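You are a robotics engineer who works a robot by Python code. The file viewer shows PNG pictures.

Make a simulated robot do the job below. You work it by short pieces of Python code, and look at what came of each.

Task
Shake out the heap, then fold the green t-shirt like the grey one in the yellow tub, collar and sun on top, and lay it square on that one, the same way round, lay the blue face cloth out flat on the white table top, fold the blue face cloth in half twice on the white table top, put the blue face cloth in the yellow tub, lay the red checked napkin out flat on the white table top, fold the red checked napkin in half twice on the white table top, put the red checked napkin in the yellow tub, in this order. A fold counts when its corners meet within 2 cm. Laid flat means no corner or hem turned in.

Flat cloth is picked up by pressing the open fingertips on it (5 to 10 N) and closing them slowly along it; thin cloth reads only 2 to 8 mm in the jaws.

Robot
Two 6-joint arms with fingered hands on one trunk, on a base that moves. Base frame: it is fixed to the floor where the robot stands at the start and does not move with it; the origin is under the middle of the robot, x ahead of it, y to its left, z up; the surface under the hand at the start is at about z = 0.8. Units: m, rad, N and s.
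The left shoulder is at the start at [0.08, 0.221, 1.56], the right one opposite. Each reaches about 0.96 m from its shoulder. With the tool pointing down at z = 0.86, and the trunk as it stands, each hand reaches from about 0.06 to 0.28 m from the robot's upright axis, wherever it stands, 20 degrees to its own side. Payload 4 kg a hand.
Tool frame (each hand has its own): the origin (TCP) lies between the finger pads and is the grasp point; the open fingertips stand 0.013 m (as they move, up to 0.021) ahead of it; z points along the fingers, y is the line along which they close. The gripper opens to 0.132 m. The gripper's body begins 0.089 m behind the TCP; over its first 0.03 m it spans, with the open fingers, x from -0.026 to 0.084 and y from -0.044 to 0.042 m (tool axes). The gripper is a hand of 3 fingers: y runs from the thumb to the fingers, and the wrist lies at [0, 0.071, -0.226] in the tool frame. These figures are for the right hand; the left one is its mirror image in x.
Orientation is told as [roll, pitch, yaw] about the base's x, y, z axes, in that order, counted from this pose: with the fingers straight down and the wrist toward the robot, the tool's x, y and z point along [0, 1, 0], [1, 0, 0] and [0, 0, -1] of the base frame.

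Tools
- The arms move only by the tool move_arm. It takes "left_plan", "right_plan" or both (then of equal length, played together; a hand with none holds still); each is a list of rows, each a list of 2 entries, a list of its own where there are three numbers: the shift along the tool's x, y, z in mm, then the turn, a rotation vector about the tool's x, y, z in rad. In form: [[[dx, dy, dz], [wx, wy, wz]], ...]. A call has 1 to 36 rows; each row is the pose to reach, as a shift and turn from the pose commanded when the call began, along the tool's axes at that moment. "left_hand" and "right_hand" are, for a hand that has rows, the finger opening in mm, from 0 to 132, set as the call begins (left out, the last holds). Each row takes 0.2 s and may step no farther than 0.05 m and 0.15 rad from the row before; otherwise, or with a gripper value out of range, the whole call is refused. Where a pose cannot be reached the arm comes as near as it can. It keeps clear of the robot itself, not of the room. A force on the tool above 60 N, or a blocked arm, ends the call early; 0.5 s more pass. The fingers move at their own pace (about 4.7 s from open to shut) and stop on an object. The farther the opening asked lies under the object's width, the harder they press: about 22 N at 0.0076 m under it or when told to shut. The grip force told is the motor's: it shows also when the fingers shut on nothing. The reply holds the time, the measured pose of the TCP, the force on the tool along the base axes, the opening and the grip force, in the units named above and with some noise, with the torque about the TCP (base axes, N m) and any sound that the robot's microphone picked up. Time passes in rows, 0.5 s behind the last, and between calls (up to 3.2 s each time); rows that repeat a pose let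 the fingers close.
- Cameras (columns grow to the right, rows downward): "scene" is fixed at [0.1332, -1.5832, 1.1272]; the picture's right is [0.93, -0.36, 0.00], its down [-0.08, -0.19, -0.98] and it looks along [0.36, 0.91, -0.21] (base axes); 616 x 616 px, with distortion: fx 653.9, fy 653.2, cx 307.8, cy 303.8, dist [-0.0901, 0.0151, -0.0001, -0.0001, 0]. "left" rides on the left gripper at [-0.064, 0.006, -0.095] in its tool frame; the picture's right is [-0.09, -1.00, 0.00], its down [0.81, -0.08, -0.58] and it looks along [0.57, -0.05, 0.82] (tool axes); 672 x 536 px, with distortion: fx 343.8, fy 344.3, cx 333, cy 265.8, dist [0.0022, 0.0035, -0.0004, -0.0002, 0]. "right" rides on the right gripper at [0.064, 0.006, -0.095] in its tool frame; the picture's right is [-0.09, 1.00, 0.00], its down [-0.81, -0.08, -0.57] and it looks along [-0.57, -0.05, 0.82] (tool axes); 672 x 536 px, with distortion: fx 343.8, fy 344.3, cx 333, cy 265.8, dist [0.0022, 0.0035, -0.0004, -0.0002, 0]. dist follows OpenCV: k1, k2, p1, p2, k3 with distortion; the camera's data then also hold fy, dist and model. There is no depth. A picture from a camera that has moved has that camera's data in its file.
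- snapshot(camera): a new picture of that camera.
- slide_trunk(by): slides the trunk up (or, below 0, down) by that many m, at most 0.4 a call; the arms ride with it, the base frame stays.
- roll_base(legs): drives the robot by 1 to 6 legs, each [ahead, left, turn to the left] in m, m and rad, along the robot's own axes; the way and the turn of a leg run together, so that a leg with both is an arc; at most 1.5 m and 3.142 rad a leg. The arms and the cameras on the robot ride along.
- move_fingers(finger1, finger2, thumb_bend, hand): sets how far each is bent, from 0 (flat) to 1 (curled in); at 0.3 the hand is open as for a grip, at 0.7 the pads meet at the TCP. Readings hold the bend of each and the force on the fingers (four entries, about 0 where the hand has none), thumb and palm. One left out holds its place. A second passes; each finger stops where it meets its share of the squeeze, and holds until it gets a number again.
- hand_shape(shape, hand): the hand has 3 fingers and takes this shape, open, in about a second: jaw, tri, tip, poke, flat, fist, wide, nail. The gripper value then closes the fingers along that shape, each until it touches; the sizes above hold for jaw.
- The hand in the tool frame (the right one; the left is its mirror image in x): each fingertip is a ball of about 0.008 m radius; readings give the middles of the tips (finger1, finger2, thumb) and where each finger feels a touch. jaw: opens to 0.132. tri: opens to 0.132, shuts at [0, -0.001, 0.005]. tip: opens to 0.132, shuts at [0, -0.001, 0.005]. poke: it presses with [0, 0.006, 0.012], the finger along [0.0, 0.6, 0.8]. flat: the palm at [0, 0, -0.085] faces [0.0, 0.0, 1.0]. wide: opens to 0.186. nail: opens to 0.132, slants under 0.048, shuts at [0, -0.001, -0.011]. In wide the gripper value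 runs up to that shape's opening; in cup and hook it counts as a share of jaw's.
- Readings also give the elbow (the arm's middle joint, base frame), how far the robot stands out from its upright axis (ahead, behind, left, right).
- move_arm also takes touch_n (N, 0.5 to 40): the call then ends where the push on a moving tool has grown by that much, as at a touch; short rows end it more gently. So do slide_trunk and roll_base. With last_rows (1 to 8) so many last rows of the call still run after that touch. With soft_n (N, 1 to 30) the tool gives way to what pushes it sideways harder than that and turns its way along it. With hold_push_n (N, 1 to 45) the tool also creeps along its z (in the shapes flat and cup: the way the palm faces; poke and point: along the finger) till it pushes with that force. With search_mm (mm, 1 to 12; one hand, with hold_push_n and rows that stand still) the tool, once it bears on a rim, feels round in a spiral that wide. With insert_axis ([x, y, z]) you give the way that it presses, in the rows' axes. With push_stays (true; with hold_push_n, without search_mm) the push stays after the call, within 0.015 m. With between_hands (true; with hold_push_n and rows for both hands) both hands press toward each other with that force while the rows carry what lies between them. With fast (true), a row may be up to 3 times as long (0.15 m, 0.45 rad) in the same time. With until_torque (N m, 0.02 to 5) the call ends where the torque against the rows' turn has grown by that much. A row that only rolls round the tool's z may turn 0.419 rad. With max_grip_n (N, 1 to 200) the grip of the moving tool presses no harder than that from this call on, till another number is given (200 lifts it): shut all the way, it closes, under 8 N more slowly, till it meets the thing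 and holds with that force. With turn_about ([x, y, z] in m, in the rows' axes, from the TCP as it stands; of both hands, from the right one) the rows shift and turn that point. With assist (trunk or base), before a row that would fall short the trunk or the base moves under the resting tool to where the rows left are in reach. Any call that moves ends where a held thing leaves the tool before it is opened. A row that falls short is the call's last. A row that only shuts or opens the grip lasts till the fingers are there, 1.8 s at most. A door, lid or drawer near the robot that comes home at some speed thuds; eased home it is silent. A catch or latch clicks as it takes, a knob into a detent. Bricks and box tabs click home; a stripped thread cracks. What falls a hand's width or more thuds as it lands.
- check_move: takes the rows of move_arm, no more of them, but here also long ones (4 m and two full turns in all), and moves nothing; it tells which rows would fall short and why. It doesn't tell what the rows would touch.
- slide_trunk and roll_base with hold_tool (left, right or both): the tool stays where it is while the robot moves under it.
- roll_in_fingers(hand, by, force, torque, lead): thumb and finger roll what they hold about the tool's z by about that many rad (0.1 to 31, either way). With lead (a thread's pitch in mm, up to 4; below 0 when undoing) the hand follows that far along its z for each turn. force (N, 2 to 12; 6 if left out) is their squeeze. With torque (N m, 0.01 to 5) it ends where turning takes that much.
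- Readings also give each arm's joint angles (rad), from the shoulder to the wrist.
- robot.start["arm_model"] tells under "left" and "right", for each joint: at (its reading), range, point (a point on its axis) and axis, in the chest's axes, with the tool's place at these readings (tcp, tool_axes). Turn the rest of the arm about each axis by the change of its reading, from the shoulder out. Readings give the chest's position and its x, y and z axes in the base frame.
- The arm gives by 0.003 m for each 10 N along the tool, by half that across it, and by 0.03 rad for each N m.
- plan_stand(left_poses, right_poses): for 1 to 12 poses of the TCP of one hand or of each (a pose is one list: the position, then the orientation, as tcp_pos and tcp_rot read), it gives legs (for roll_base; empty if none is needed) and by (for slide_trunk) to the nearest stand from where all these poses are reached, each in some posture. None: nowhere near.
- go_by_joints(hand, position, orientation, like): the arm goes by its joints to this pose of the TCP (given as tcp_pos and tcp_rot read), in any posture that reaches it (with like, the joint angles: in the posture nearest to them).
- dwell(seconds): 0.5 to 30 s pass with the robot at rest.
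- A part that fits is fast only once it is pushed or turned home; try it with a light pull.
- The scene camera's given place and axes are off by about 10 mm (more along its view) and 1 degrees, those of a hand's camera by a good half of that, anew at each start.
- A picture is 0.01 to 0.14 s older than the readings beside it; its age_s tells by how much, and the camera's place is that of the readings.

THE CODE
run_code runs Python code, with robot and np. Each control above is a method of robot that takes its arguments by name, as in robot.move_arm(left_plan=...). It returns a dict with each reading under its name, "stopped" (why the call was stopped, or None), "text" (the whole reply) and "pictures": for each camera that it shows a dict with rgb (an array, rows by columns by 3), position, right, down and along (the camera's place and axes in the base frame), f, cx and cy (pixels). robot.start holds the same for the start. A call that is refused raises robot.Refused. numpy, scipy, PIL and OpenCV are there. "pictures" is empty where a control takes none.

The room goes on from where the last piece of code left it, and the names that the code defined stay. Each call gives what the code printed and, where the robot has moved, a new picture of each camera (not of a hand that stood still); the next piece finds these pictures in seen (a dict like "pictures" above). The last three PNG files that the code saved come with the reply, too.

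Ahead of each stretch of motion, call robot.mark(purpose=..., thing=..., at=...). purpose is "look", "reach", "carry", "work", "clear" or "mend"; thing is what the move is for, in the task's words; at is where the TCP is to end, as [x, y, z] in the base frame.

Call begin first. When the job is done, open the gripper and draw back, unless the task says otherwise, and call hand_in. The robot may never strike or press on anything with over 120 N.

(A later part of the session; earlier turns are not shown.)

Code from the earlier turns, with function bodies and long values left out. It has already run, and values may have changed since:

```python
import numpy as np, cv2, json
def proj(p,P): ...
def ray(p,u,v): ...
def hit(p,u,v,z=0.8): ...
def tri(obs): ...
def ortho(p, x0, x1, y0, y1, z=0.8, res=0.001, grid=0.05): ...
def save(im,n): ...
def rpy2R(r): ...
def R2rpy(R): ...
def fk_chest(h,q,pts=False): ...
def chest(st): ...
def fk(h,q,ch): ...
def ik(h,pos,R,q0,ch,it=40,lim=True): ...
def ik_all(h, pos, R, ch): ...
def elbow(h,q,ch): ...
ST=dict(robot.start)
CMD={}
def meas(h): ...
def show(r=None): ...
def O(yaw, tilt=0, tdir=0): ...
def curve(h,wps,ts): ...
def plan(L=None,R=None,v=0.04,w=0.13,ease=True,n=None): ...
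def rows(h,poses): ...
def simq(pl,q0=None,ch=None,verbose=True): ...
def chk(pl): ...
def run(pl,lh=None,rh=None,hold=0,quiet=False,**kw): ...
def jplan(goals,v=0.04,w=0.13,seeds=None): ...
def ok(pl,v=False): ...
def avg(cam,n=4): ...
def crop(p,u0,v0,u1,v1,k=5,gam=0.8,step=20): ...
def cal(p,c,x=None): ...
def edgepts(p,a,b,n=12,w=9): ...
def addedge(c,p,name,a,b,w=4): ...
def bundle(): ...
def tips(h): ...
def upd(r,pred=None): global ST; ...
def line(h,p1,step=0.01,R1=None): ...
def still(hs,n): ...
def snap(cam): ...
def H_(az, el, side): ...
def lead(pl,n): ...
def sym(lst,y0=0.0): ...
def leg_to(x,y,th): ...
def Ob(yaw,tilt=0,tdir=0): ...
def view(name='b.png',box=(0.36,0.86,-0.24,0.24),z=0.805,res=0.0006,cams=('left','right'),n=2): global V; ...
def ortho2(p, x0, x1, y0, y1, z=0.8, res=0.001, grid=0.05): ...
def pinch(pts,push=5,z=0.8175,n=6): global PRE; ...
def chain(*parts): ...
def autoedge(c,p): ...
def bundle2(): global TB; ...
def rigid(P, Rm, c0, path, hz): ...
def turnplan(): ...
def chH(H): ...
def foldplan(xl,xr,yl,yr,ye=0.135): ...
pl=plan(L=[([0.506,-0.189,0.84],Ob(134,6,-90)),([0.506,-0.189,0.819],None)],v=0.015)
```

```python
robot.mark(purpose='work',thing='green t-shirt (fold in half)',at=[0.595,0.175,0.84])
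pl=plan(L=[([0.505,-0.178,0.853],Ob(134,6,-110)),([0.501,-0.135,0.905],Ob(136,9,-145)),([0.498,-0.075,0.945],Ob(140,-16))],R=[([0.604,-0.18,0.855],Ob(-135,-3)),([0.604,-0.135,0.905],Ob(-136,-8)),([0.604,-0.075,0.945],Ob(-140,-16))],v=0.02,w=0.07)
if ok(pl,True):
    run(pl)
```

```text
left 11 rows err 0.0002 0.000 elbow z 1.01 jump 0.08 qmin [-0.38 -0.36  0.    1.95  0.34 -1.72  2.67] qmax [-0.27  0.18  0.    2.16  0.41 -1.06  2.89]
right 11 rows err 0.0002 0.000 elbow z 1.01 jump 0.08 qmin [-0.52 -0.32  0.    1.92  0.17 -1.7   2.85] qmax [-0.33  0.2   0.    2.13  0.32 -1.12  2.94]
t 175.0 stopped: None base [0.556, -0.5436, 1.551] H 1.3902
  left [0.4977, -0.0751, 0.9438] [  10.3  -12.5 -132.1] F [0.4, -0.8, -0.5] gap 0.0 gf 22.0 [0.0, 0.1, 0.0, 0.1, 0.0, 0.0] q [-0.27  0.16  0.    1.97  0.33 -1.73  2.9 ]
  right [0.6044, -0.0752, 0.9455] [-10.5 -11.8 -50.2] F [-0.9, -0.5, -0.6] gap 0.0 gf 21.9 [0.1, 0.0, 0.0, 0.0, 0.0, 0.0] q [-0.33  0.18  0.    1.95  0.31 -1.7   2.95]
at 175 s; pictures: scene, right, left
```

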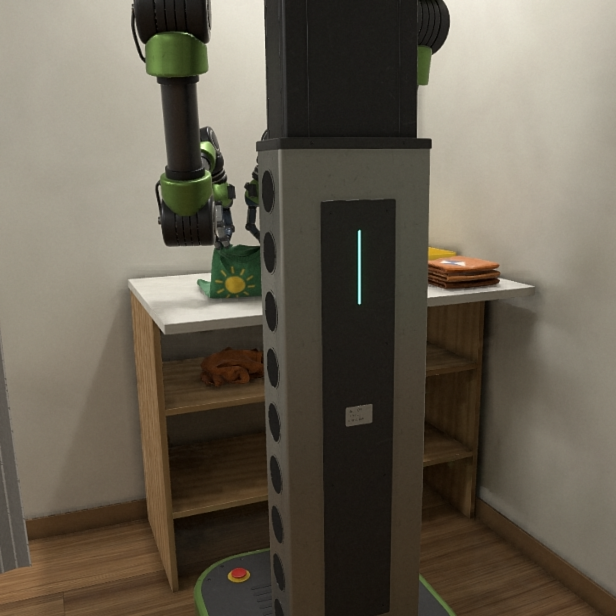

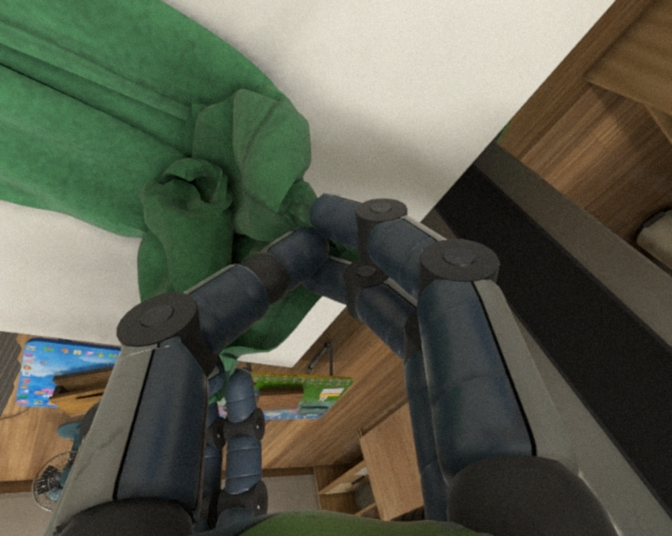

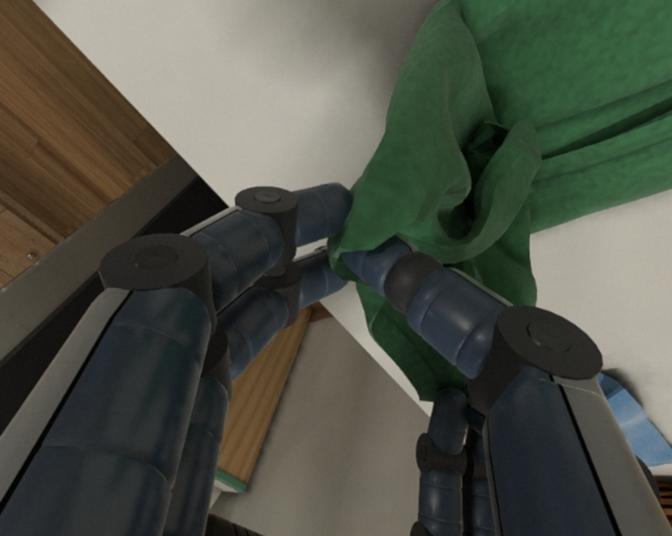

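```python
r=upd(robot.roll_base(legs=[[0.13,0.008,0.0]]));show();print(r['text'].split('chest axes')[1])
view(box=(0.42,0.70,-0.1,0.25),res=0.0005,z=0.806)
```

```text
t 177.6 stopped: None base [0.5534, -0.4119, 1.549] H 1.3902
  left [0.4941, 0.0515, 0.9436] [  10.3  -12.2 -132.2] F [0.5, 0.0, -0.2] gap 0.0 gf 21.9 [0.0, 0.0, 0.1, 0.0, 0.0, 0.0] q [-0.27  0.16  0.    1.97  0.33 -1.73  2.9 ]
  right [0.6003, 0.0514, 0.9456] [-10.4 -11.7 -50.3] F [-0.9, -0.3, 0.0] gap 0.0 gf 21.9 [0.0, 0.1, 0.1, 0.0, 0.0, 0.1] q [-0.33  0.18  0.    1.95  0.31 -1.7   2.95]
: [[0.0205, 0.9998, -0.0015], [-0.9998, 0.0205, 0.0], [0.0, 0.0015, 1.0]]
at 178 s; pictures: scene, right, left, b.png
```

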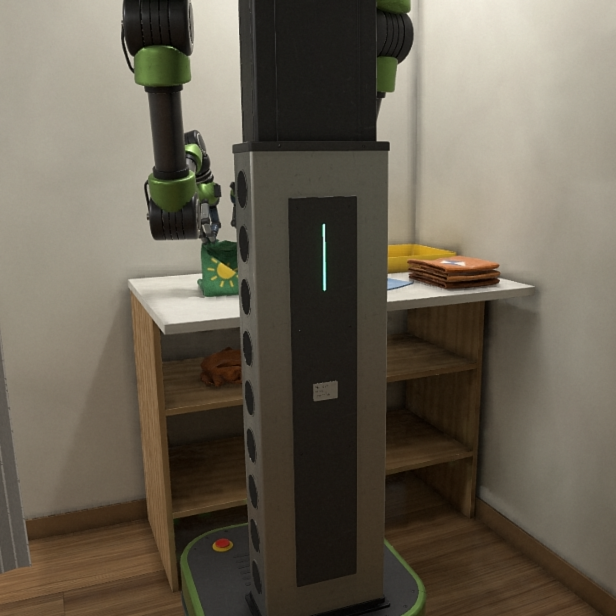

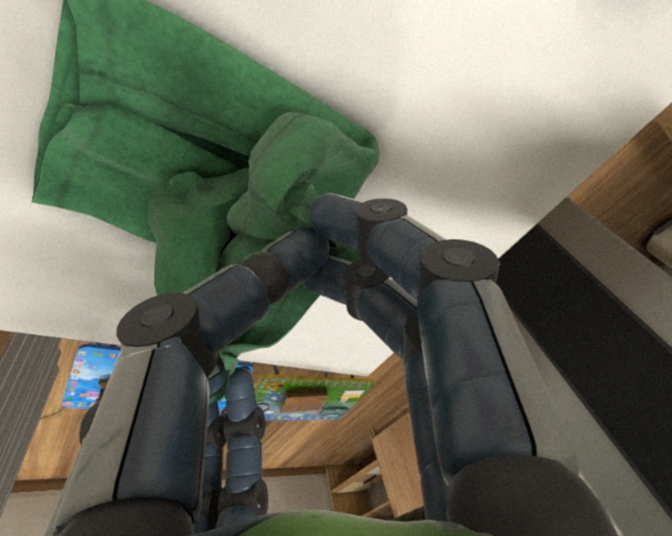

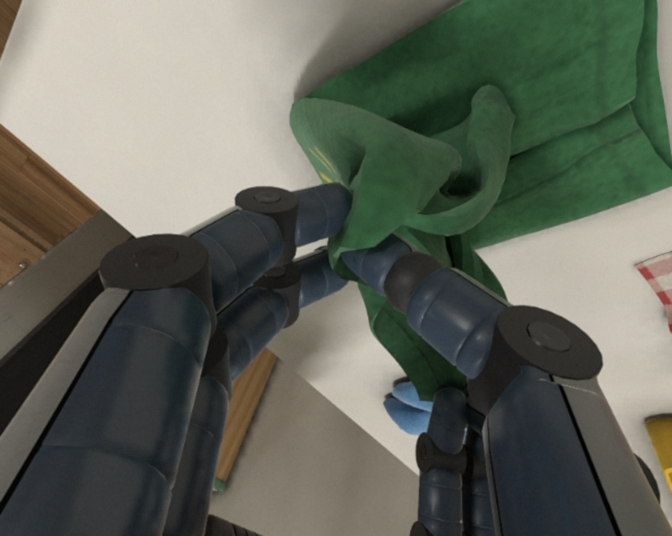

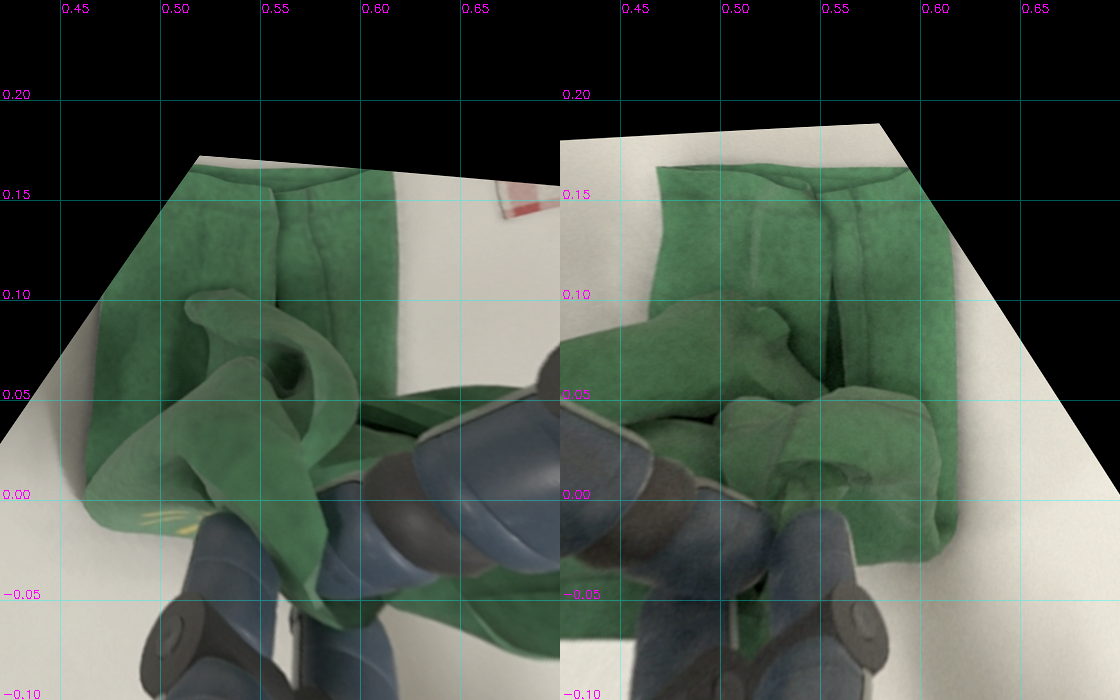

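```python
pl=plan(L=[([0.487,0.11,0.915],Ob(143,-26)),([0.485,0.155,0.872],Ob(146,-36)),([0.488,0.172,0.842],Ob(147,-42))],R=[([0.594,0.11,0.915],Ob(-143,-26)),([0.594,0.155,0.872],Ob(-146,-36)),([0.598,0.172,0.842],Ob(-147,-42))],v=0.016,w=0.06)
if ok(pl,True):
    run(pl)
    view(box=(0.42,0.70,-0.08,0.25),res=0.0005,z=0.815)
    save(crop(avg('scene',2),180,230,260,320,8,0.6),'a.png')
```

```text
left 12 rows err 0.0001 0.000 elbow z 1.03 jump 0.19 qmin [-0.26  0.19  0.    0.54  0.34 -1.73  2.8 ] qmax [-0.17  0.81  0.    1.92  0.38 -1.42  2.9 ]
right 12 rows err 0.0001 0.000 elbow z 1.03 jump 0.23 qmin [-0.32  0.21  0.    0.33  0.32 -1.7   2.82] qmax [-0.23  0.92  0.    1.9   0.39 -1.3   2.96]
t 181.8 stopped: None base [0.5535, -0.4119, 1.549] H 1.3902
  left [0.4877, 0.1722, 0.8419] [  26.1  -34.1 -132.4] F [0.0, -0.1, 0.7] gap 0.0 gf 22.5 [0.0, 0.0, 0.1, 0.2, 0.0, 0.0] q [-0.18  0.76  0.    0.65  0.38 -1.47  2.83]
  right [0.5975, 0.1719, 0.8411] [-26.2 -34.4 -50.1] F [-1.6, 0.2, 0.1] gap 0.0 gf 21.7 [0.1, 0.0, 0.0, 0.0, 0.0, 0.0] q [-0.24  0.83  0.    0.5   0.38 -1.38  2.86]
at 184 s; pictures: scene, right, left, b.png, a.png
```

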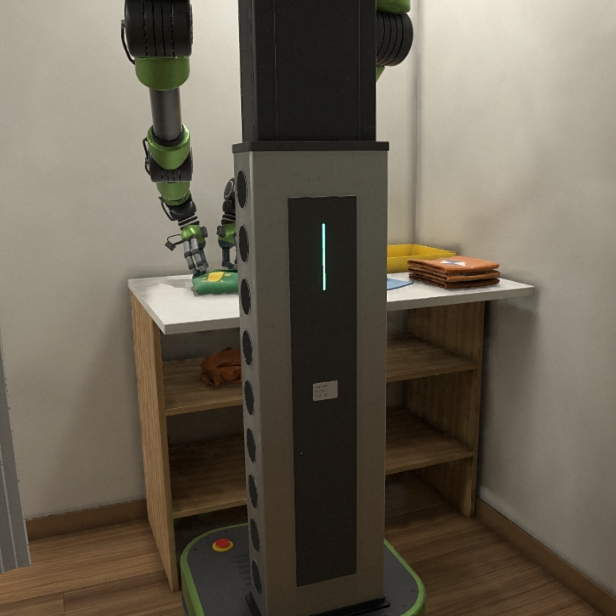

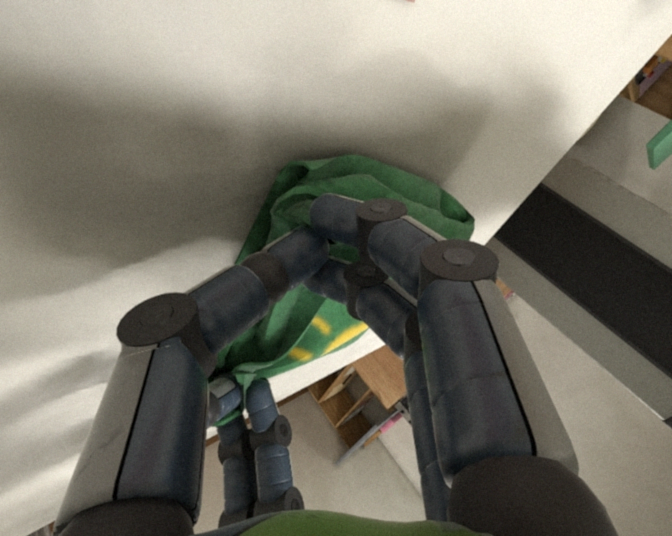

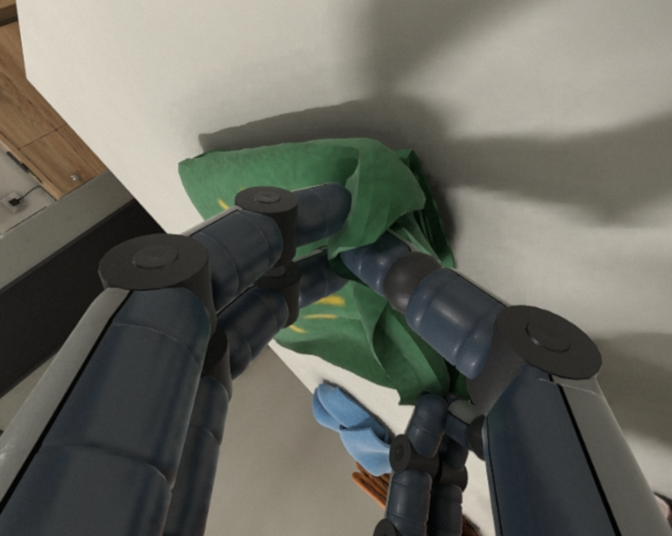

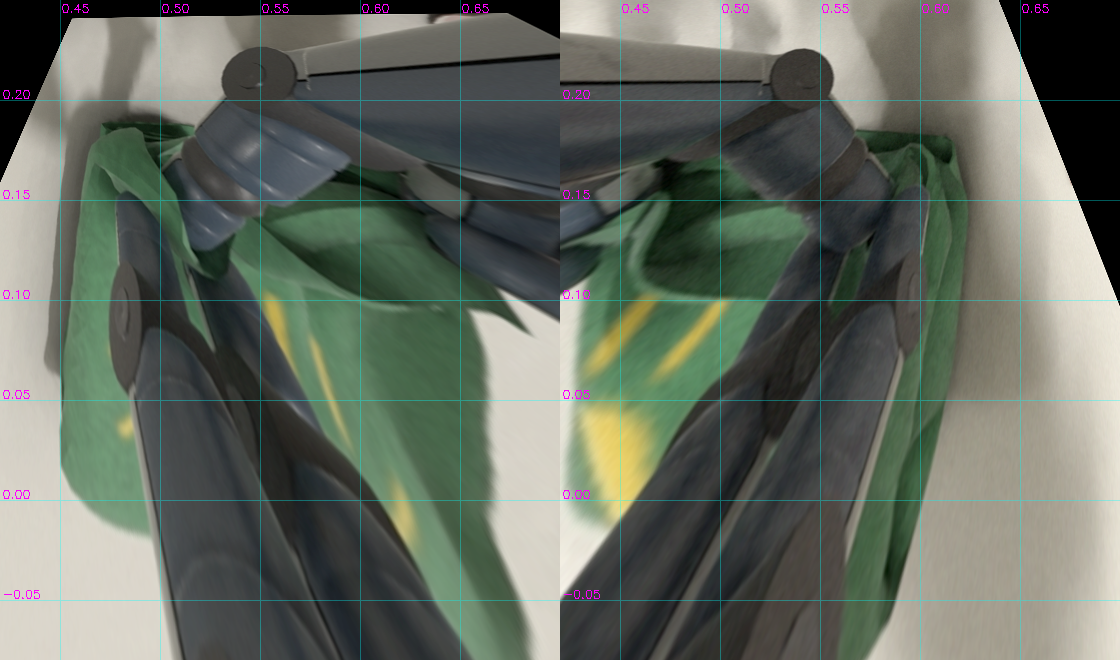

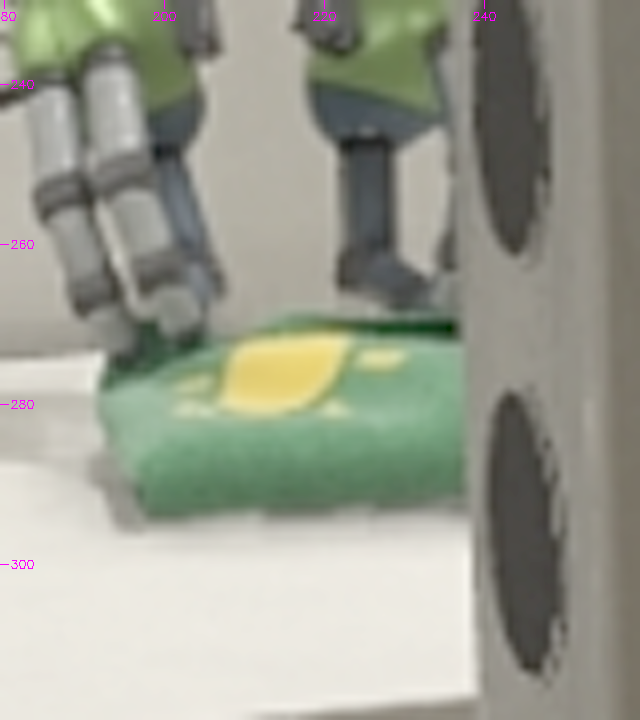

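```python
robot.mark(purpose='clear',thing='green t-shirt',at=[0.63,0.17,1.0])
pl=chain(lambda:plan(L=[([0.49,0.182,0.838],Ob(148,-28))],R=[([0.595,0.182,0.838],Ob(-148,-28))],n=5,ease=False),
  lambda:plan(L=[([0.492,0.21,0.834],Ob(150,-10)),([0.49,0.235,0.836],Ob(150,0)),([0.485,0.24,0.88],Ob(148,3)),([0.46,0.17,1.0],Ob(138,3))],R=[([0.593,0.21,0.834],Ob(-150,-10)),([0.595,0.235,0.836],Ob(-150,0)),([0.60,0.24,0.88],Ob(-148,3)),([0.63,0.17,1.0],Ob(-138,3))],v=0.022,w=0.1))
if ok(pl,True):
    run(pl,lh=26,rh=26)
    view(box=(0.42,0.70,-0.03,0.27),res=0.0004,z=0.825)
    save(crop(avg('scene',2),180,230,260,320,8,0.6),'a.png')
```

```text
left 21 rows err 0.0001 0.000 elbow z 1.04 jump 0.10 qmin [-0.22  0.31  0.    0.7   0.23 -1.56  2.67] qmax [-0.16  0.73  0.    1.92  0.37 -1.03  2.84]
right 21 rows err 0.0001 0.000 elbow z 1.05 jump 0.12 qmin [-0.29  0.33  0.    0.57  0.17 -1.53  2.73] qmax [-0.24  0.8   0.    1.88  0.37 -1.    2.91]
t 190.5 stopped: None base [0.5535, -0.4119, 1.549] H 1.3902
  left [0.4607, 0.1698, 1.0005] [  -2.     2.2 -133.2] F [0.6, 0.0, 0.2] gap 0.0274 gf 0.0 [0.0, 0.1, 0.1, 0.1, 0.0, 0.0] q [-0.16  0.3   0.    1.94  0.35 -1.57  2.68]
  right [0.6307, 0.1702, 1.0003] [  2.    2.4 -49.1] F [-0.5, -1.1, 0.1] gap 0.0268 gf 0.0 [0.1, 0.0, 0.0, 0.0, 0.1, 0.1] q [-0.24  0.32  0.    1.9   0.3  -1.54  2.73]
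at 191 s; pictures: scene, right, left, b.png, a.png
```

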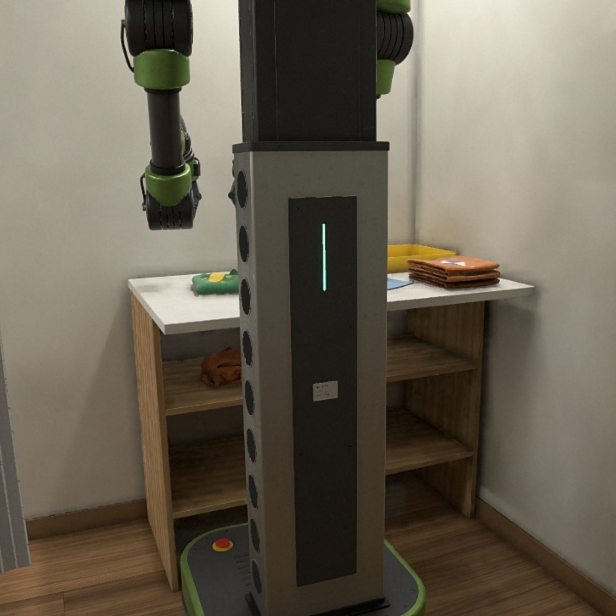

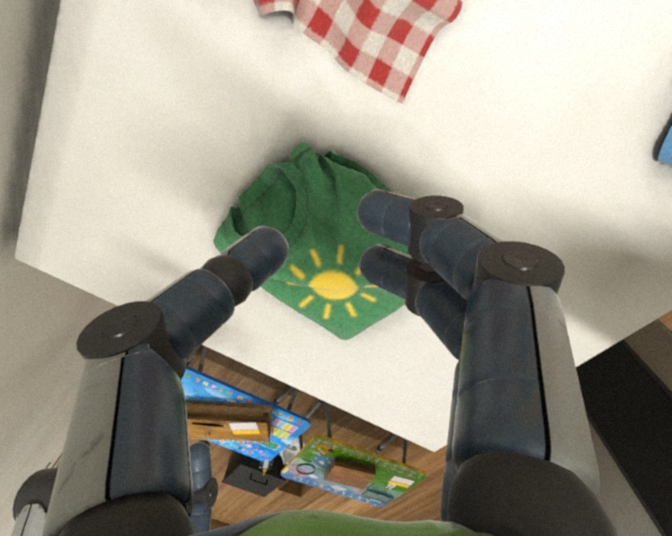

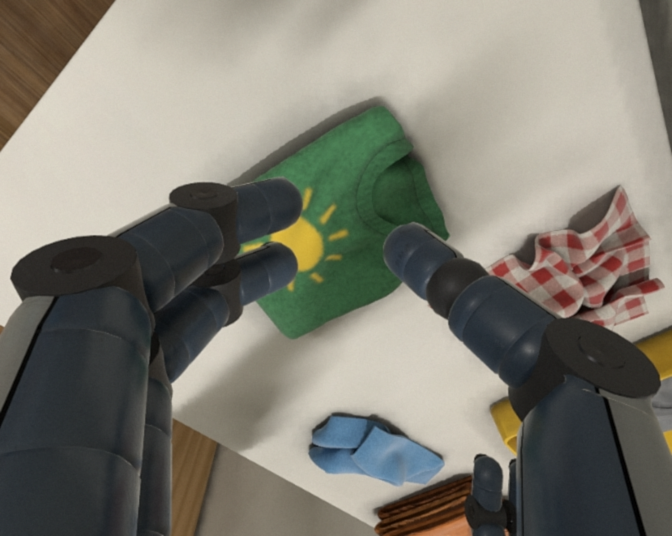

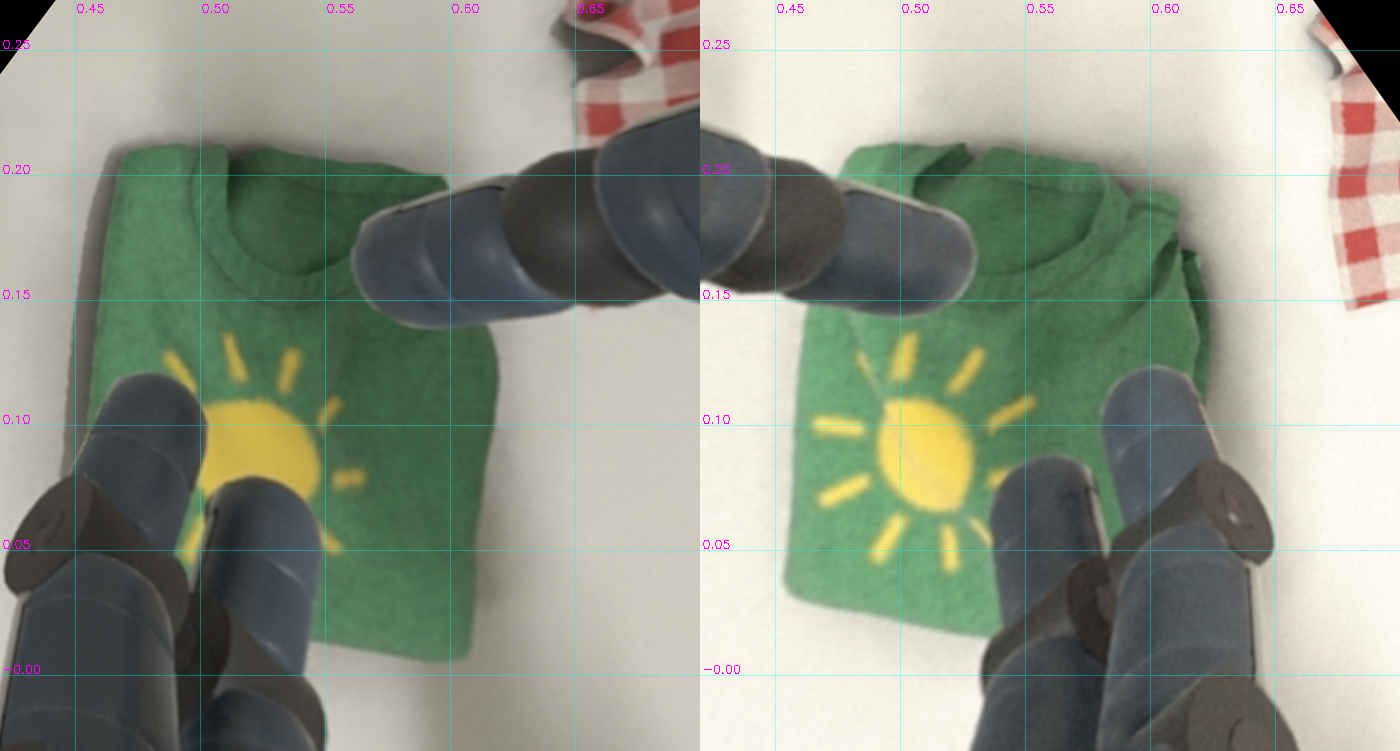

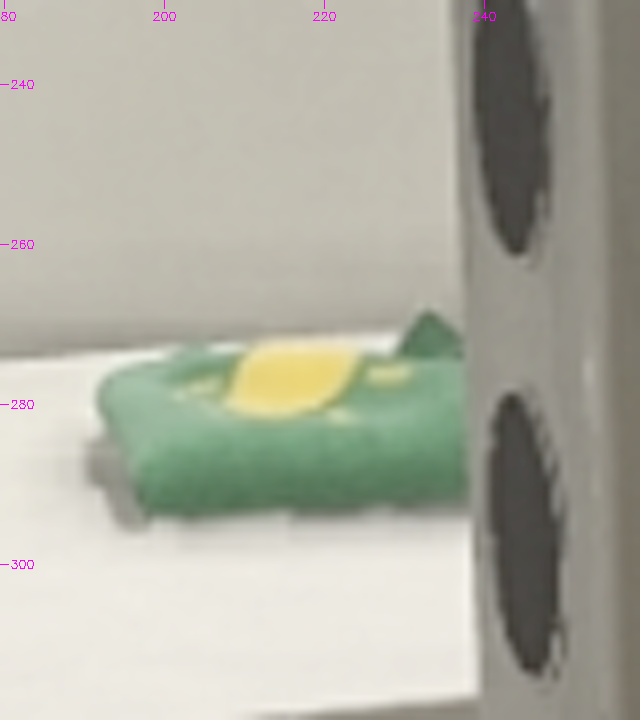

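```python
L8,R8=avg('left',4),avg('right',4);L8c,R8c=cal(L8,'left'),cal(R8,'right')
save(crop(L8,220,85,470,350,4,0.6),'a.png');save(crop(R8,200,130,430,350,4,0.55),'b.png')
print('sun',tri([(L8c,299,243),(R8c,333,285)]))
print('neck low',tri([(L8c,378,215),(R8c,286,229)]))
```

```text
sun (array([0.51658152, 0.09329456, 0.83513338]), [array([-0.4,  0.4]), array([-0.4, -0.3])])
neck low (array([0.53863599, 0.16125768, 0.82986616]), [array([ 0.3, -0.2]), array([0.3, 0.2])])
at 191 s; pictures: a.png, b.png
```

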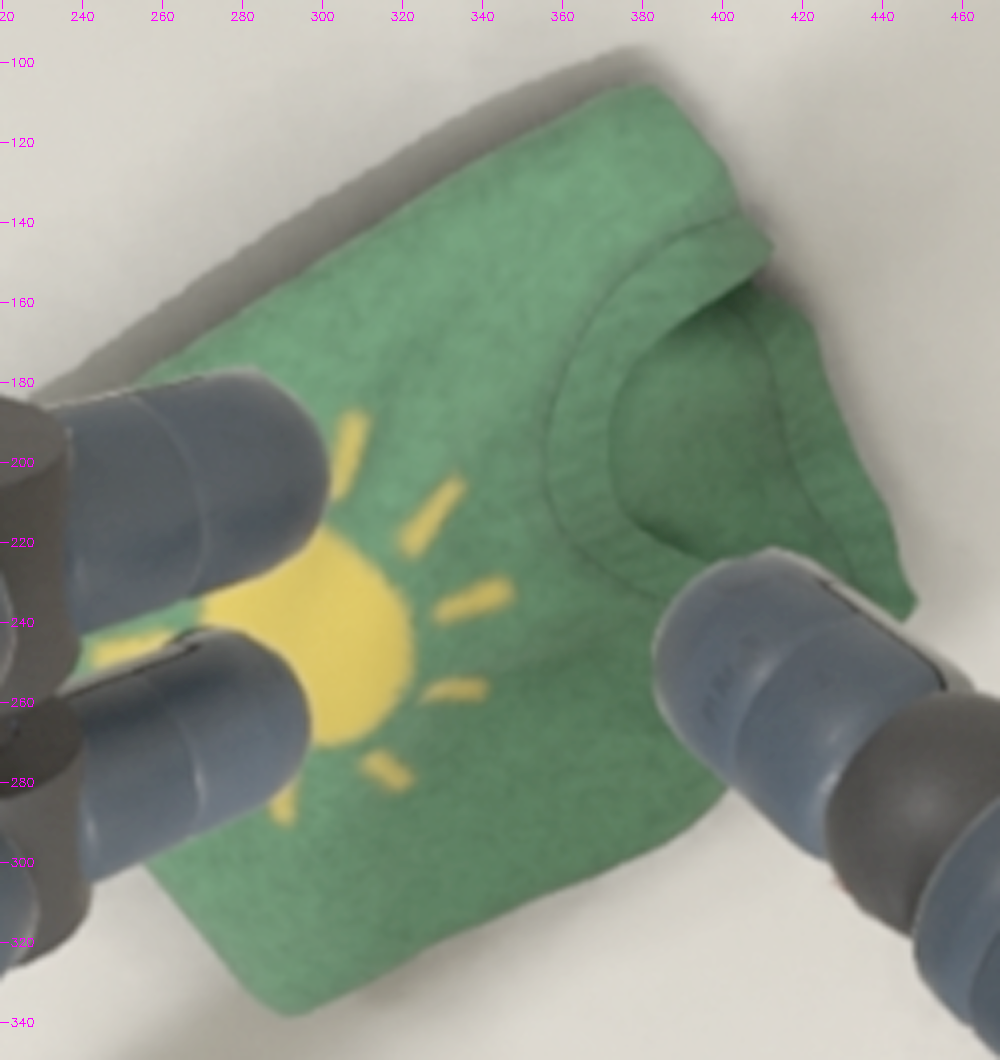

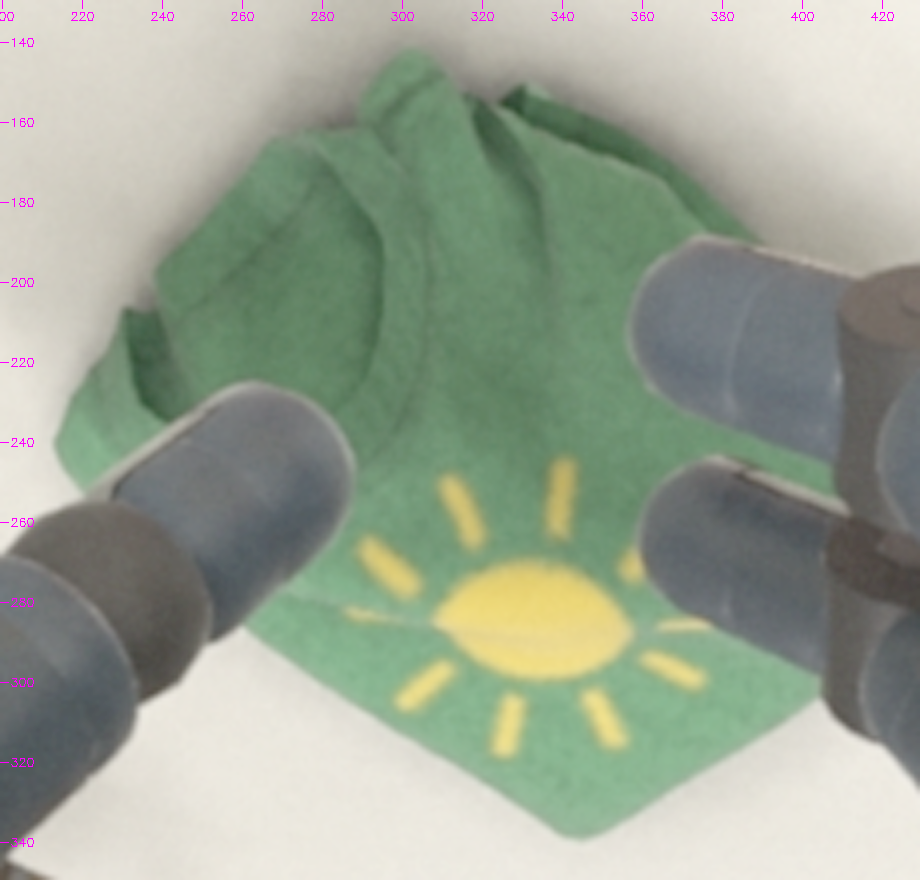

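```python
pl=plan(L=[([0.478,0.165,0.92],O(200,4,0)),([0.485,0.163,0.868],O(188,5,0))],R=[([0.612,0.148,0.92],O(-20,4,180)),([0.603,0.141,0.868],O(-7,5,180))],v=0.03)
if ok(pl,True):
    robot.mark(purpose='reach',thing='folded green t-shirt',at=[0.603,0.141,0.818])
    run(pl,lh=46,rh=40)
    view(box=(0.42,0.70,0.0,0.25),res=0.0004,z=0.815)
```

```text
left 8 rows err 0.0000 0.000 elbow z 1.04 jump 0.13 qmin [-0.16  0.29  0.    1.51  0.38 -1.57  1.94] qmax [-0.11  0.31  0.    1.9   0.75 -1.56  2.64]
right 8 rows err 0.0000 0.000 elbow z 1.04 jump 0.13 qmin [-0.23  0.27  0.    1.54  0.34 -1.55  1.96] qmax [-0.19  0.32  0.    1.87  0.75 -1.53  2.68]
t 192.7 stopped: None base [0.5535, -0.4119, 1.549] H 1.3902
  left [0.4846, 0.1628, 0.8677] [   0.5    4.9 -172.2] F [0.0, 0.6, 0.5] gap 0.0457 gf 0.1 [0.0, 0.0, 0.1, 0.0, 0.1, 0.0] q [-0.11  0.28  0.    1.53  0.75 -1.57  1.94]
  right [0.6023, 0.1404, 0.8678] [-0.6  5.2 -7.2] F [0.2, -0.7, 0.2] gap 0.0401 gf 0.1 [0.1, 0.0, 0.1, 0.1, 0.0, 0.1] q [-0.19  0.26  0.    1.57  0.75 -1.56  1.96]
at 193 s; pictures: scene, right, left, b.png
```

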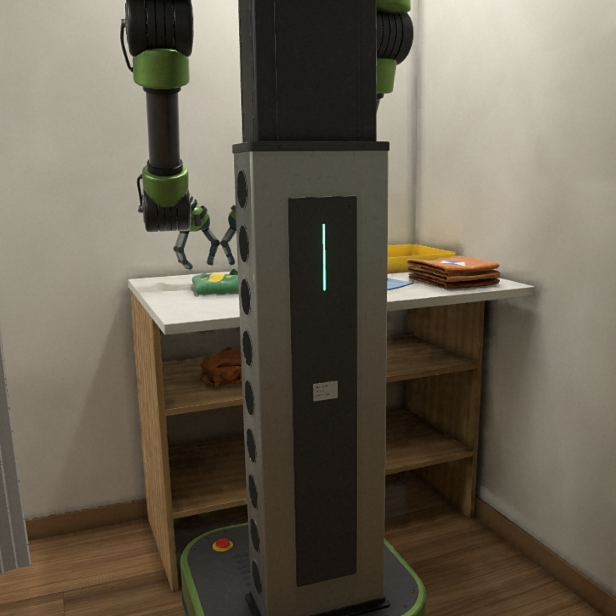

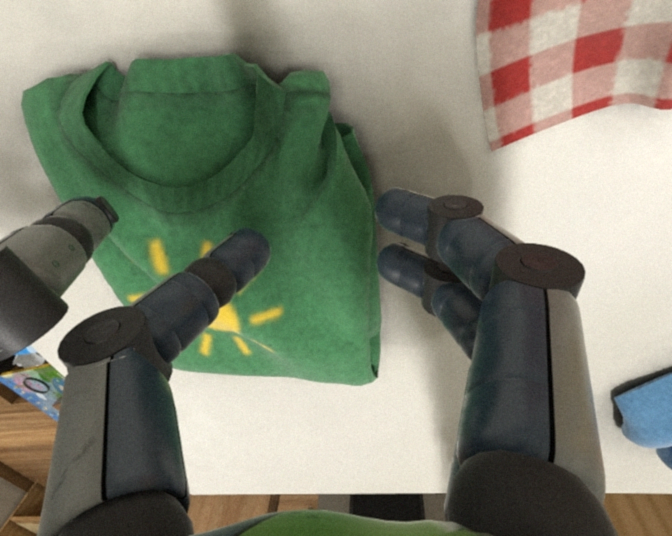

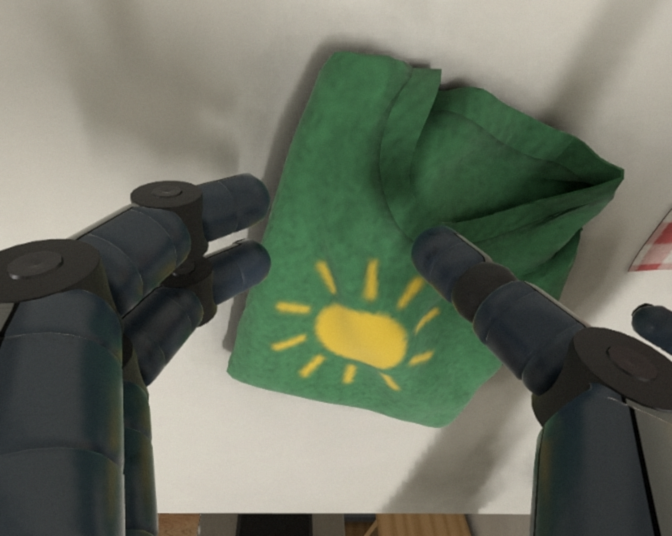

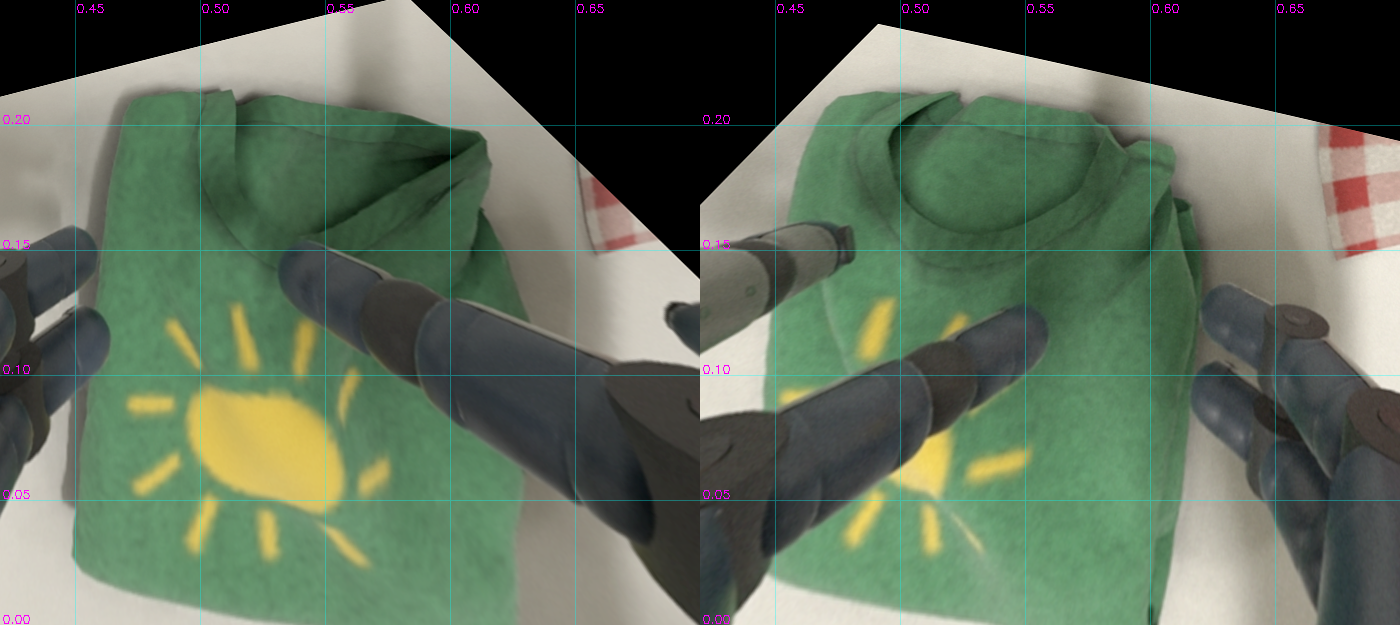

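```python
pl=plan(L=[([0.485,0.163,0.84],None),([0.485,0.163,0.819],None)],R=[([0.601,0.141,0.84],None),([0.601,0.141,0.819],None)],v=0.015)
if ok(pl):
    run(pl);run(still(['left','right'],3),hold_push_n=7)
    save(np.hstack([snap(h)['rgb'] for h in('left','right')]),'a.png')
    run(still(['left','right'],9),lh=0,rh=0,hold_push_n=7)
```

```text
t 194.5 stopped: None base [0.5535, -0.4119, 1.549] H 1.3902
  left [0.4853, 0.1631, 0.82] [   0.5    5.1 -172. ] F [-0.4, 0.4, 2.9] gap 0.0459 gf 0.1 [0.0, 0.1, 0.1, 0.0, 0.1, 0.0] q [-0.11  0.28  0.    1.4   0.76 -1.46  1.85]
  right [0.6017, 0.1411, 0.82] [-0.6  5.1 -7.2] F [-0.5, -0.6, 2.6] gap 0.0407 gf 0.1 [0.0, 0.1, 0.1, 0.0, 0.0, 0.0] q [-0.19  0.25  0.    1.44  0.75 -1.46  1.87]
t 195.6 stopped: None base [0.5535, -0.4119, 1.549] H 1.3903
  left [0.4852, 0.1636, 0.8188] [   0.6    5.3 -172.1] F [-0.1, -1.0, 5.0] gap 0.0463 gf 0.0 [0.0, 0.0, 0.0, 0.0, 0.1, 0.0] q [-0.11  0.28  0.    1.39  0.76 -1.46  1.84]
  right [0.6015, 0.1411, 0.8185] [-0.6  5.1 -7.2] F [-0.6, -0.3, 5.2] gap 0.0403 gf 0.0 [0.0, 0.0, 0.0, 0.0, 0.0, 0.0] q [-0.19  0.26  0.    1.43  0.75 -1.45  1.87]
t 200.0 stopped: None base [0.5535, -0.4119, 1.549] H 1.3902
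  left [0.4868, 0.1637, 0.8172] [   0.5    5.4 -172.1] F [1.9, -0.5, 7.5] gap 0.0124 gf 21.9 [0.1, 0.0, 0.0, 0.1, 0.1, 0.0] q [-0.11  0.28  0.    1.39  0.76 -1.45  1.84]
  right [0.6003, 0.1414, 0.8174] [-0.7  5.2 -7.2] F [-2.2, -0.4, 6.8] gap 0.0113 gf 22.3 [0.1, 0.0, 0.1, 0.0, 0.0, 0.0] q [-0.19  0.26  0.    1.42  0.76 -1.45  1.87]
at 200 s; pictures: scene, right, left, a.png
```

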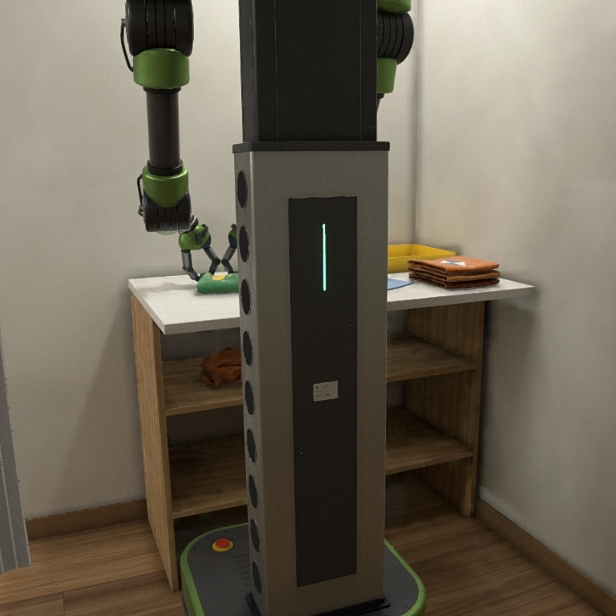

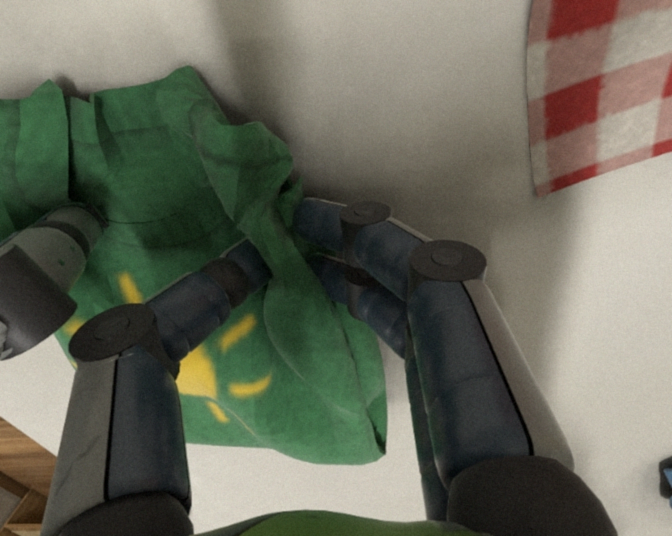

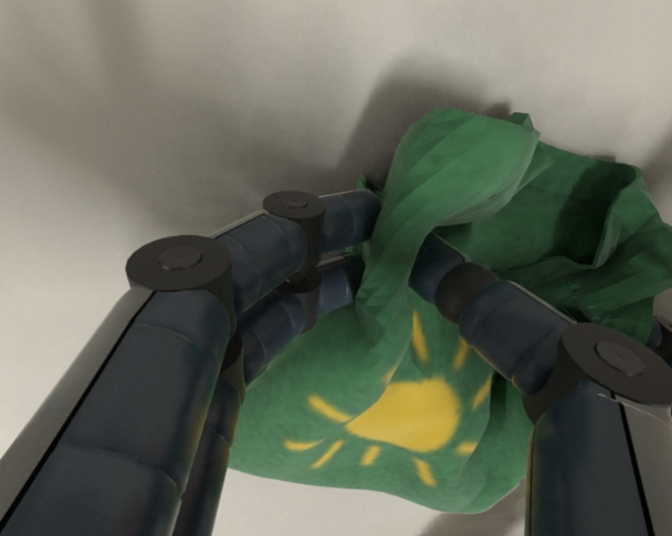

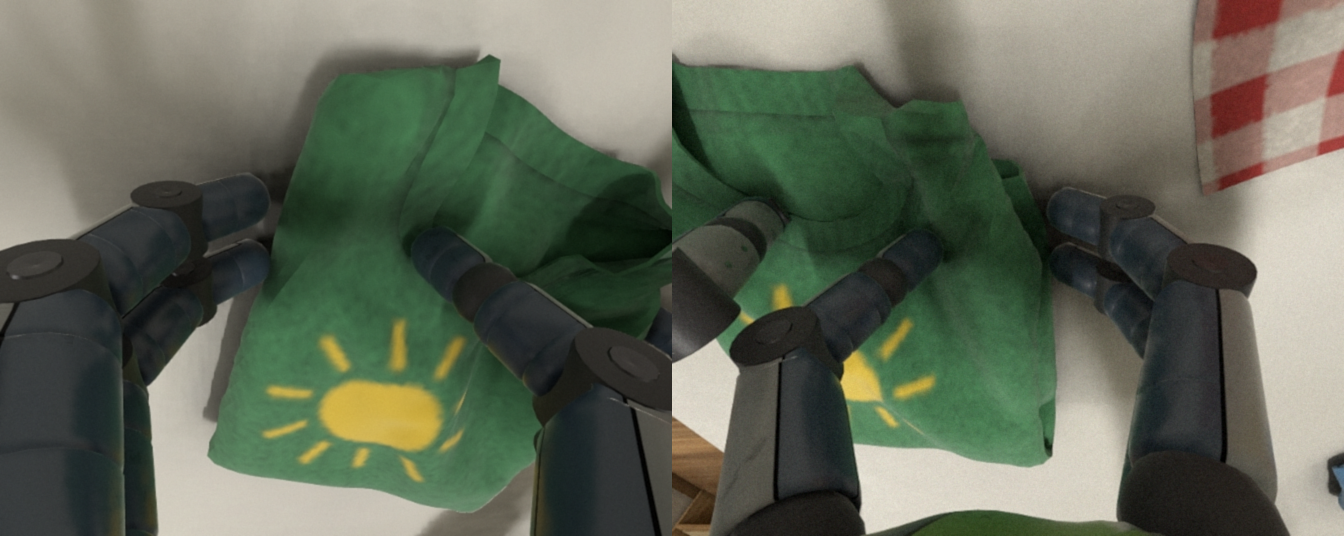

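```python
robot.mark(purpose='carry',thing='folded green t-shirt',at=[0.60,0.11,0.93])
pl=plan(L=[([0.489,0.158,0.85],O(189,7,50)),([0.488,0.115,0.93],O(192,25,80))],R=[([0.598,0.14,0.85],O(-5,7,130)),([0.599,0.108,0.93],O(-4,25,100))],v=0.018,w=0.06)
if ok(pl,True):
    run(pl)
    save(crop(avg('scene',2),170,200,260,320,7,0.6),'a.png')
```

```text
left 10 rows err 0.0001 0.000 elbow z 1.01 jump 0.09 qmin [-0.18 -0.04  0.    1.4   0.64 -1.45  1.84] qmax [-0.11  0.28  0.    2.04  0.76 -1.31  1.9 ]
right 10 rows err 0.0001 0.000 elbow z 1.02 jump 0.08 qmin [-0.26 -0.    0.    1.43  0.65 -1.47  1.81] qmax [-0.2   0.26  0.    2.01  0.75 -1.38  1.86]
t 202.5 stopped: None base [0.5535, -0.4119, 1.549] H 1.3902
  left [0.4873, 0.1151, 0.9278] [ -23.3    8.5 -169.7] F [0.7, 0.0, -0.1] gap 0.0112 gf 22.2 [0.0, 0.0, 0.1, 0.1, 0.0, 0.1] q [-0.19 -0.05  0.    2.06  0.63 -1.31  1.9 ]
  right [0.5999, 0.1078, 0.9272] [24.4  5.7 -2.7] F [0.4, -1.4, -1.5] gap 0.0095 gf 22.3 [0.1, 0.0, 0.0, 0.0, 0.1, 0.0] q [-0.26 -0.02  0.    2.03  0.64 -1.38  1.81]
at 203 s; pictures: scene, right, left, a.png
```

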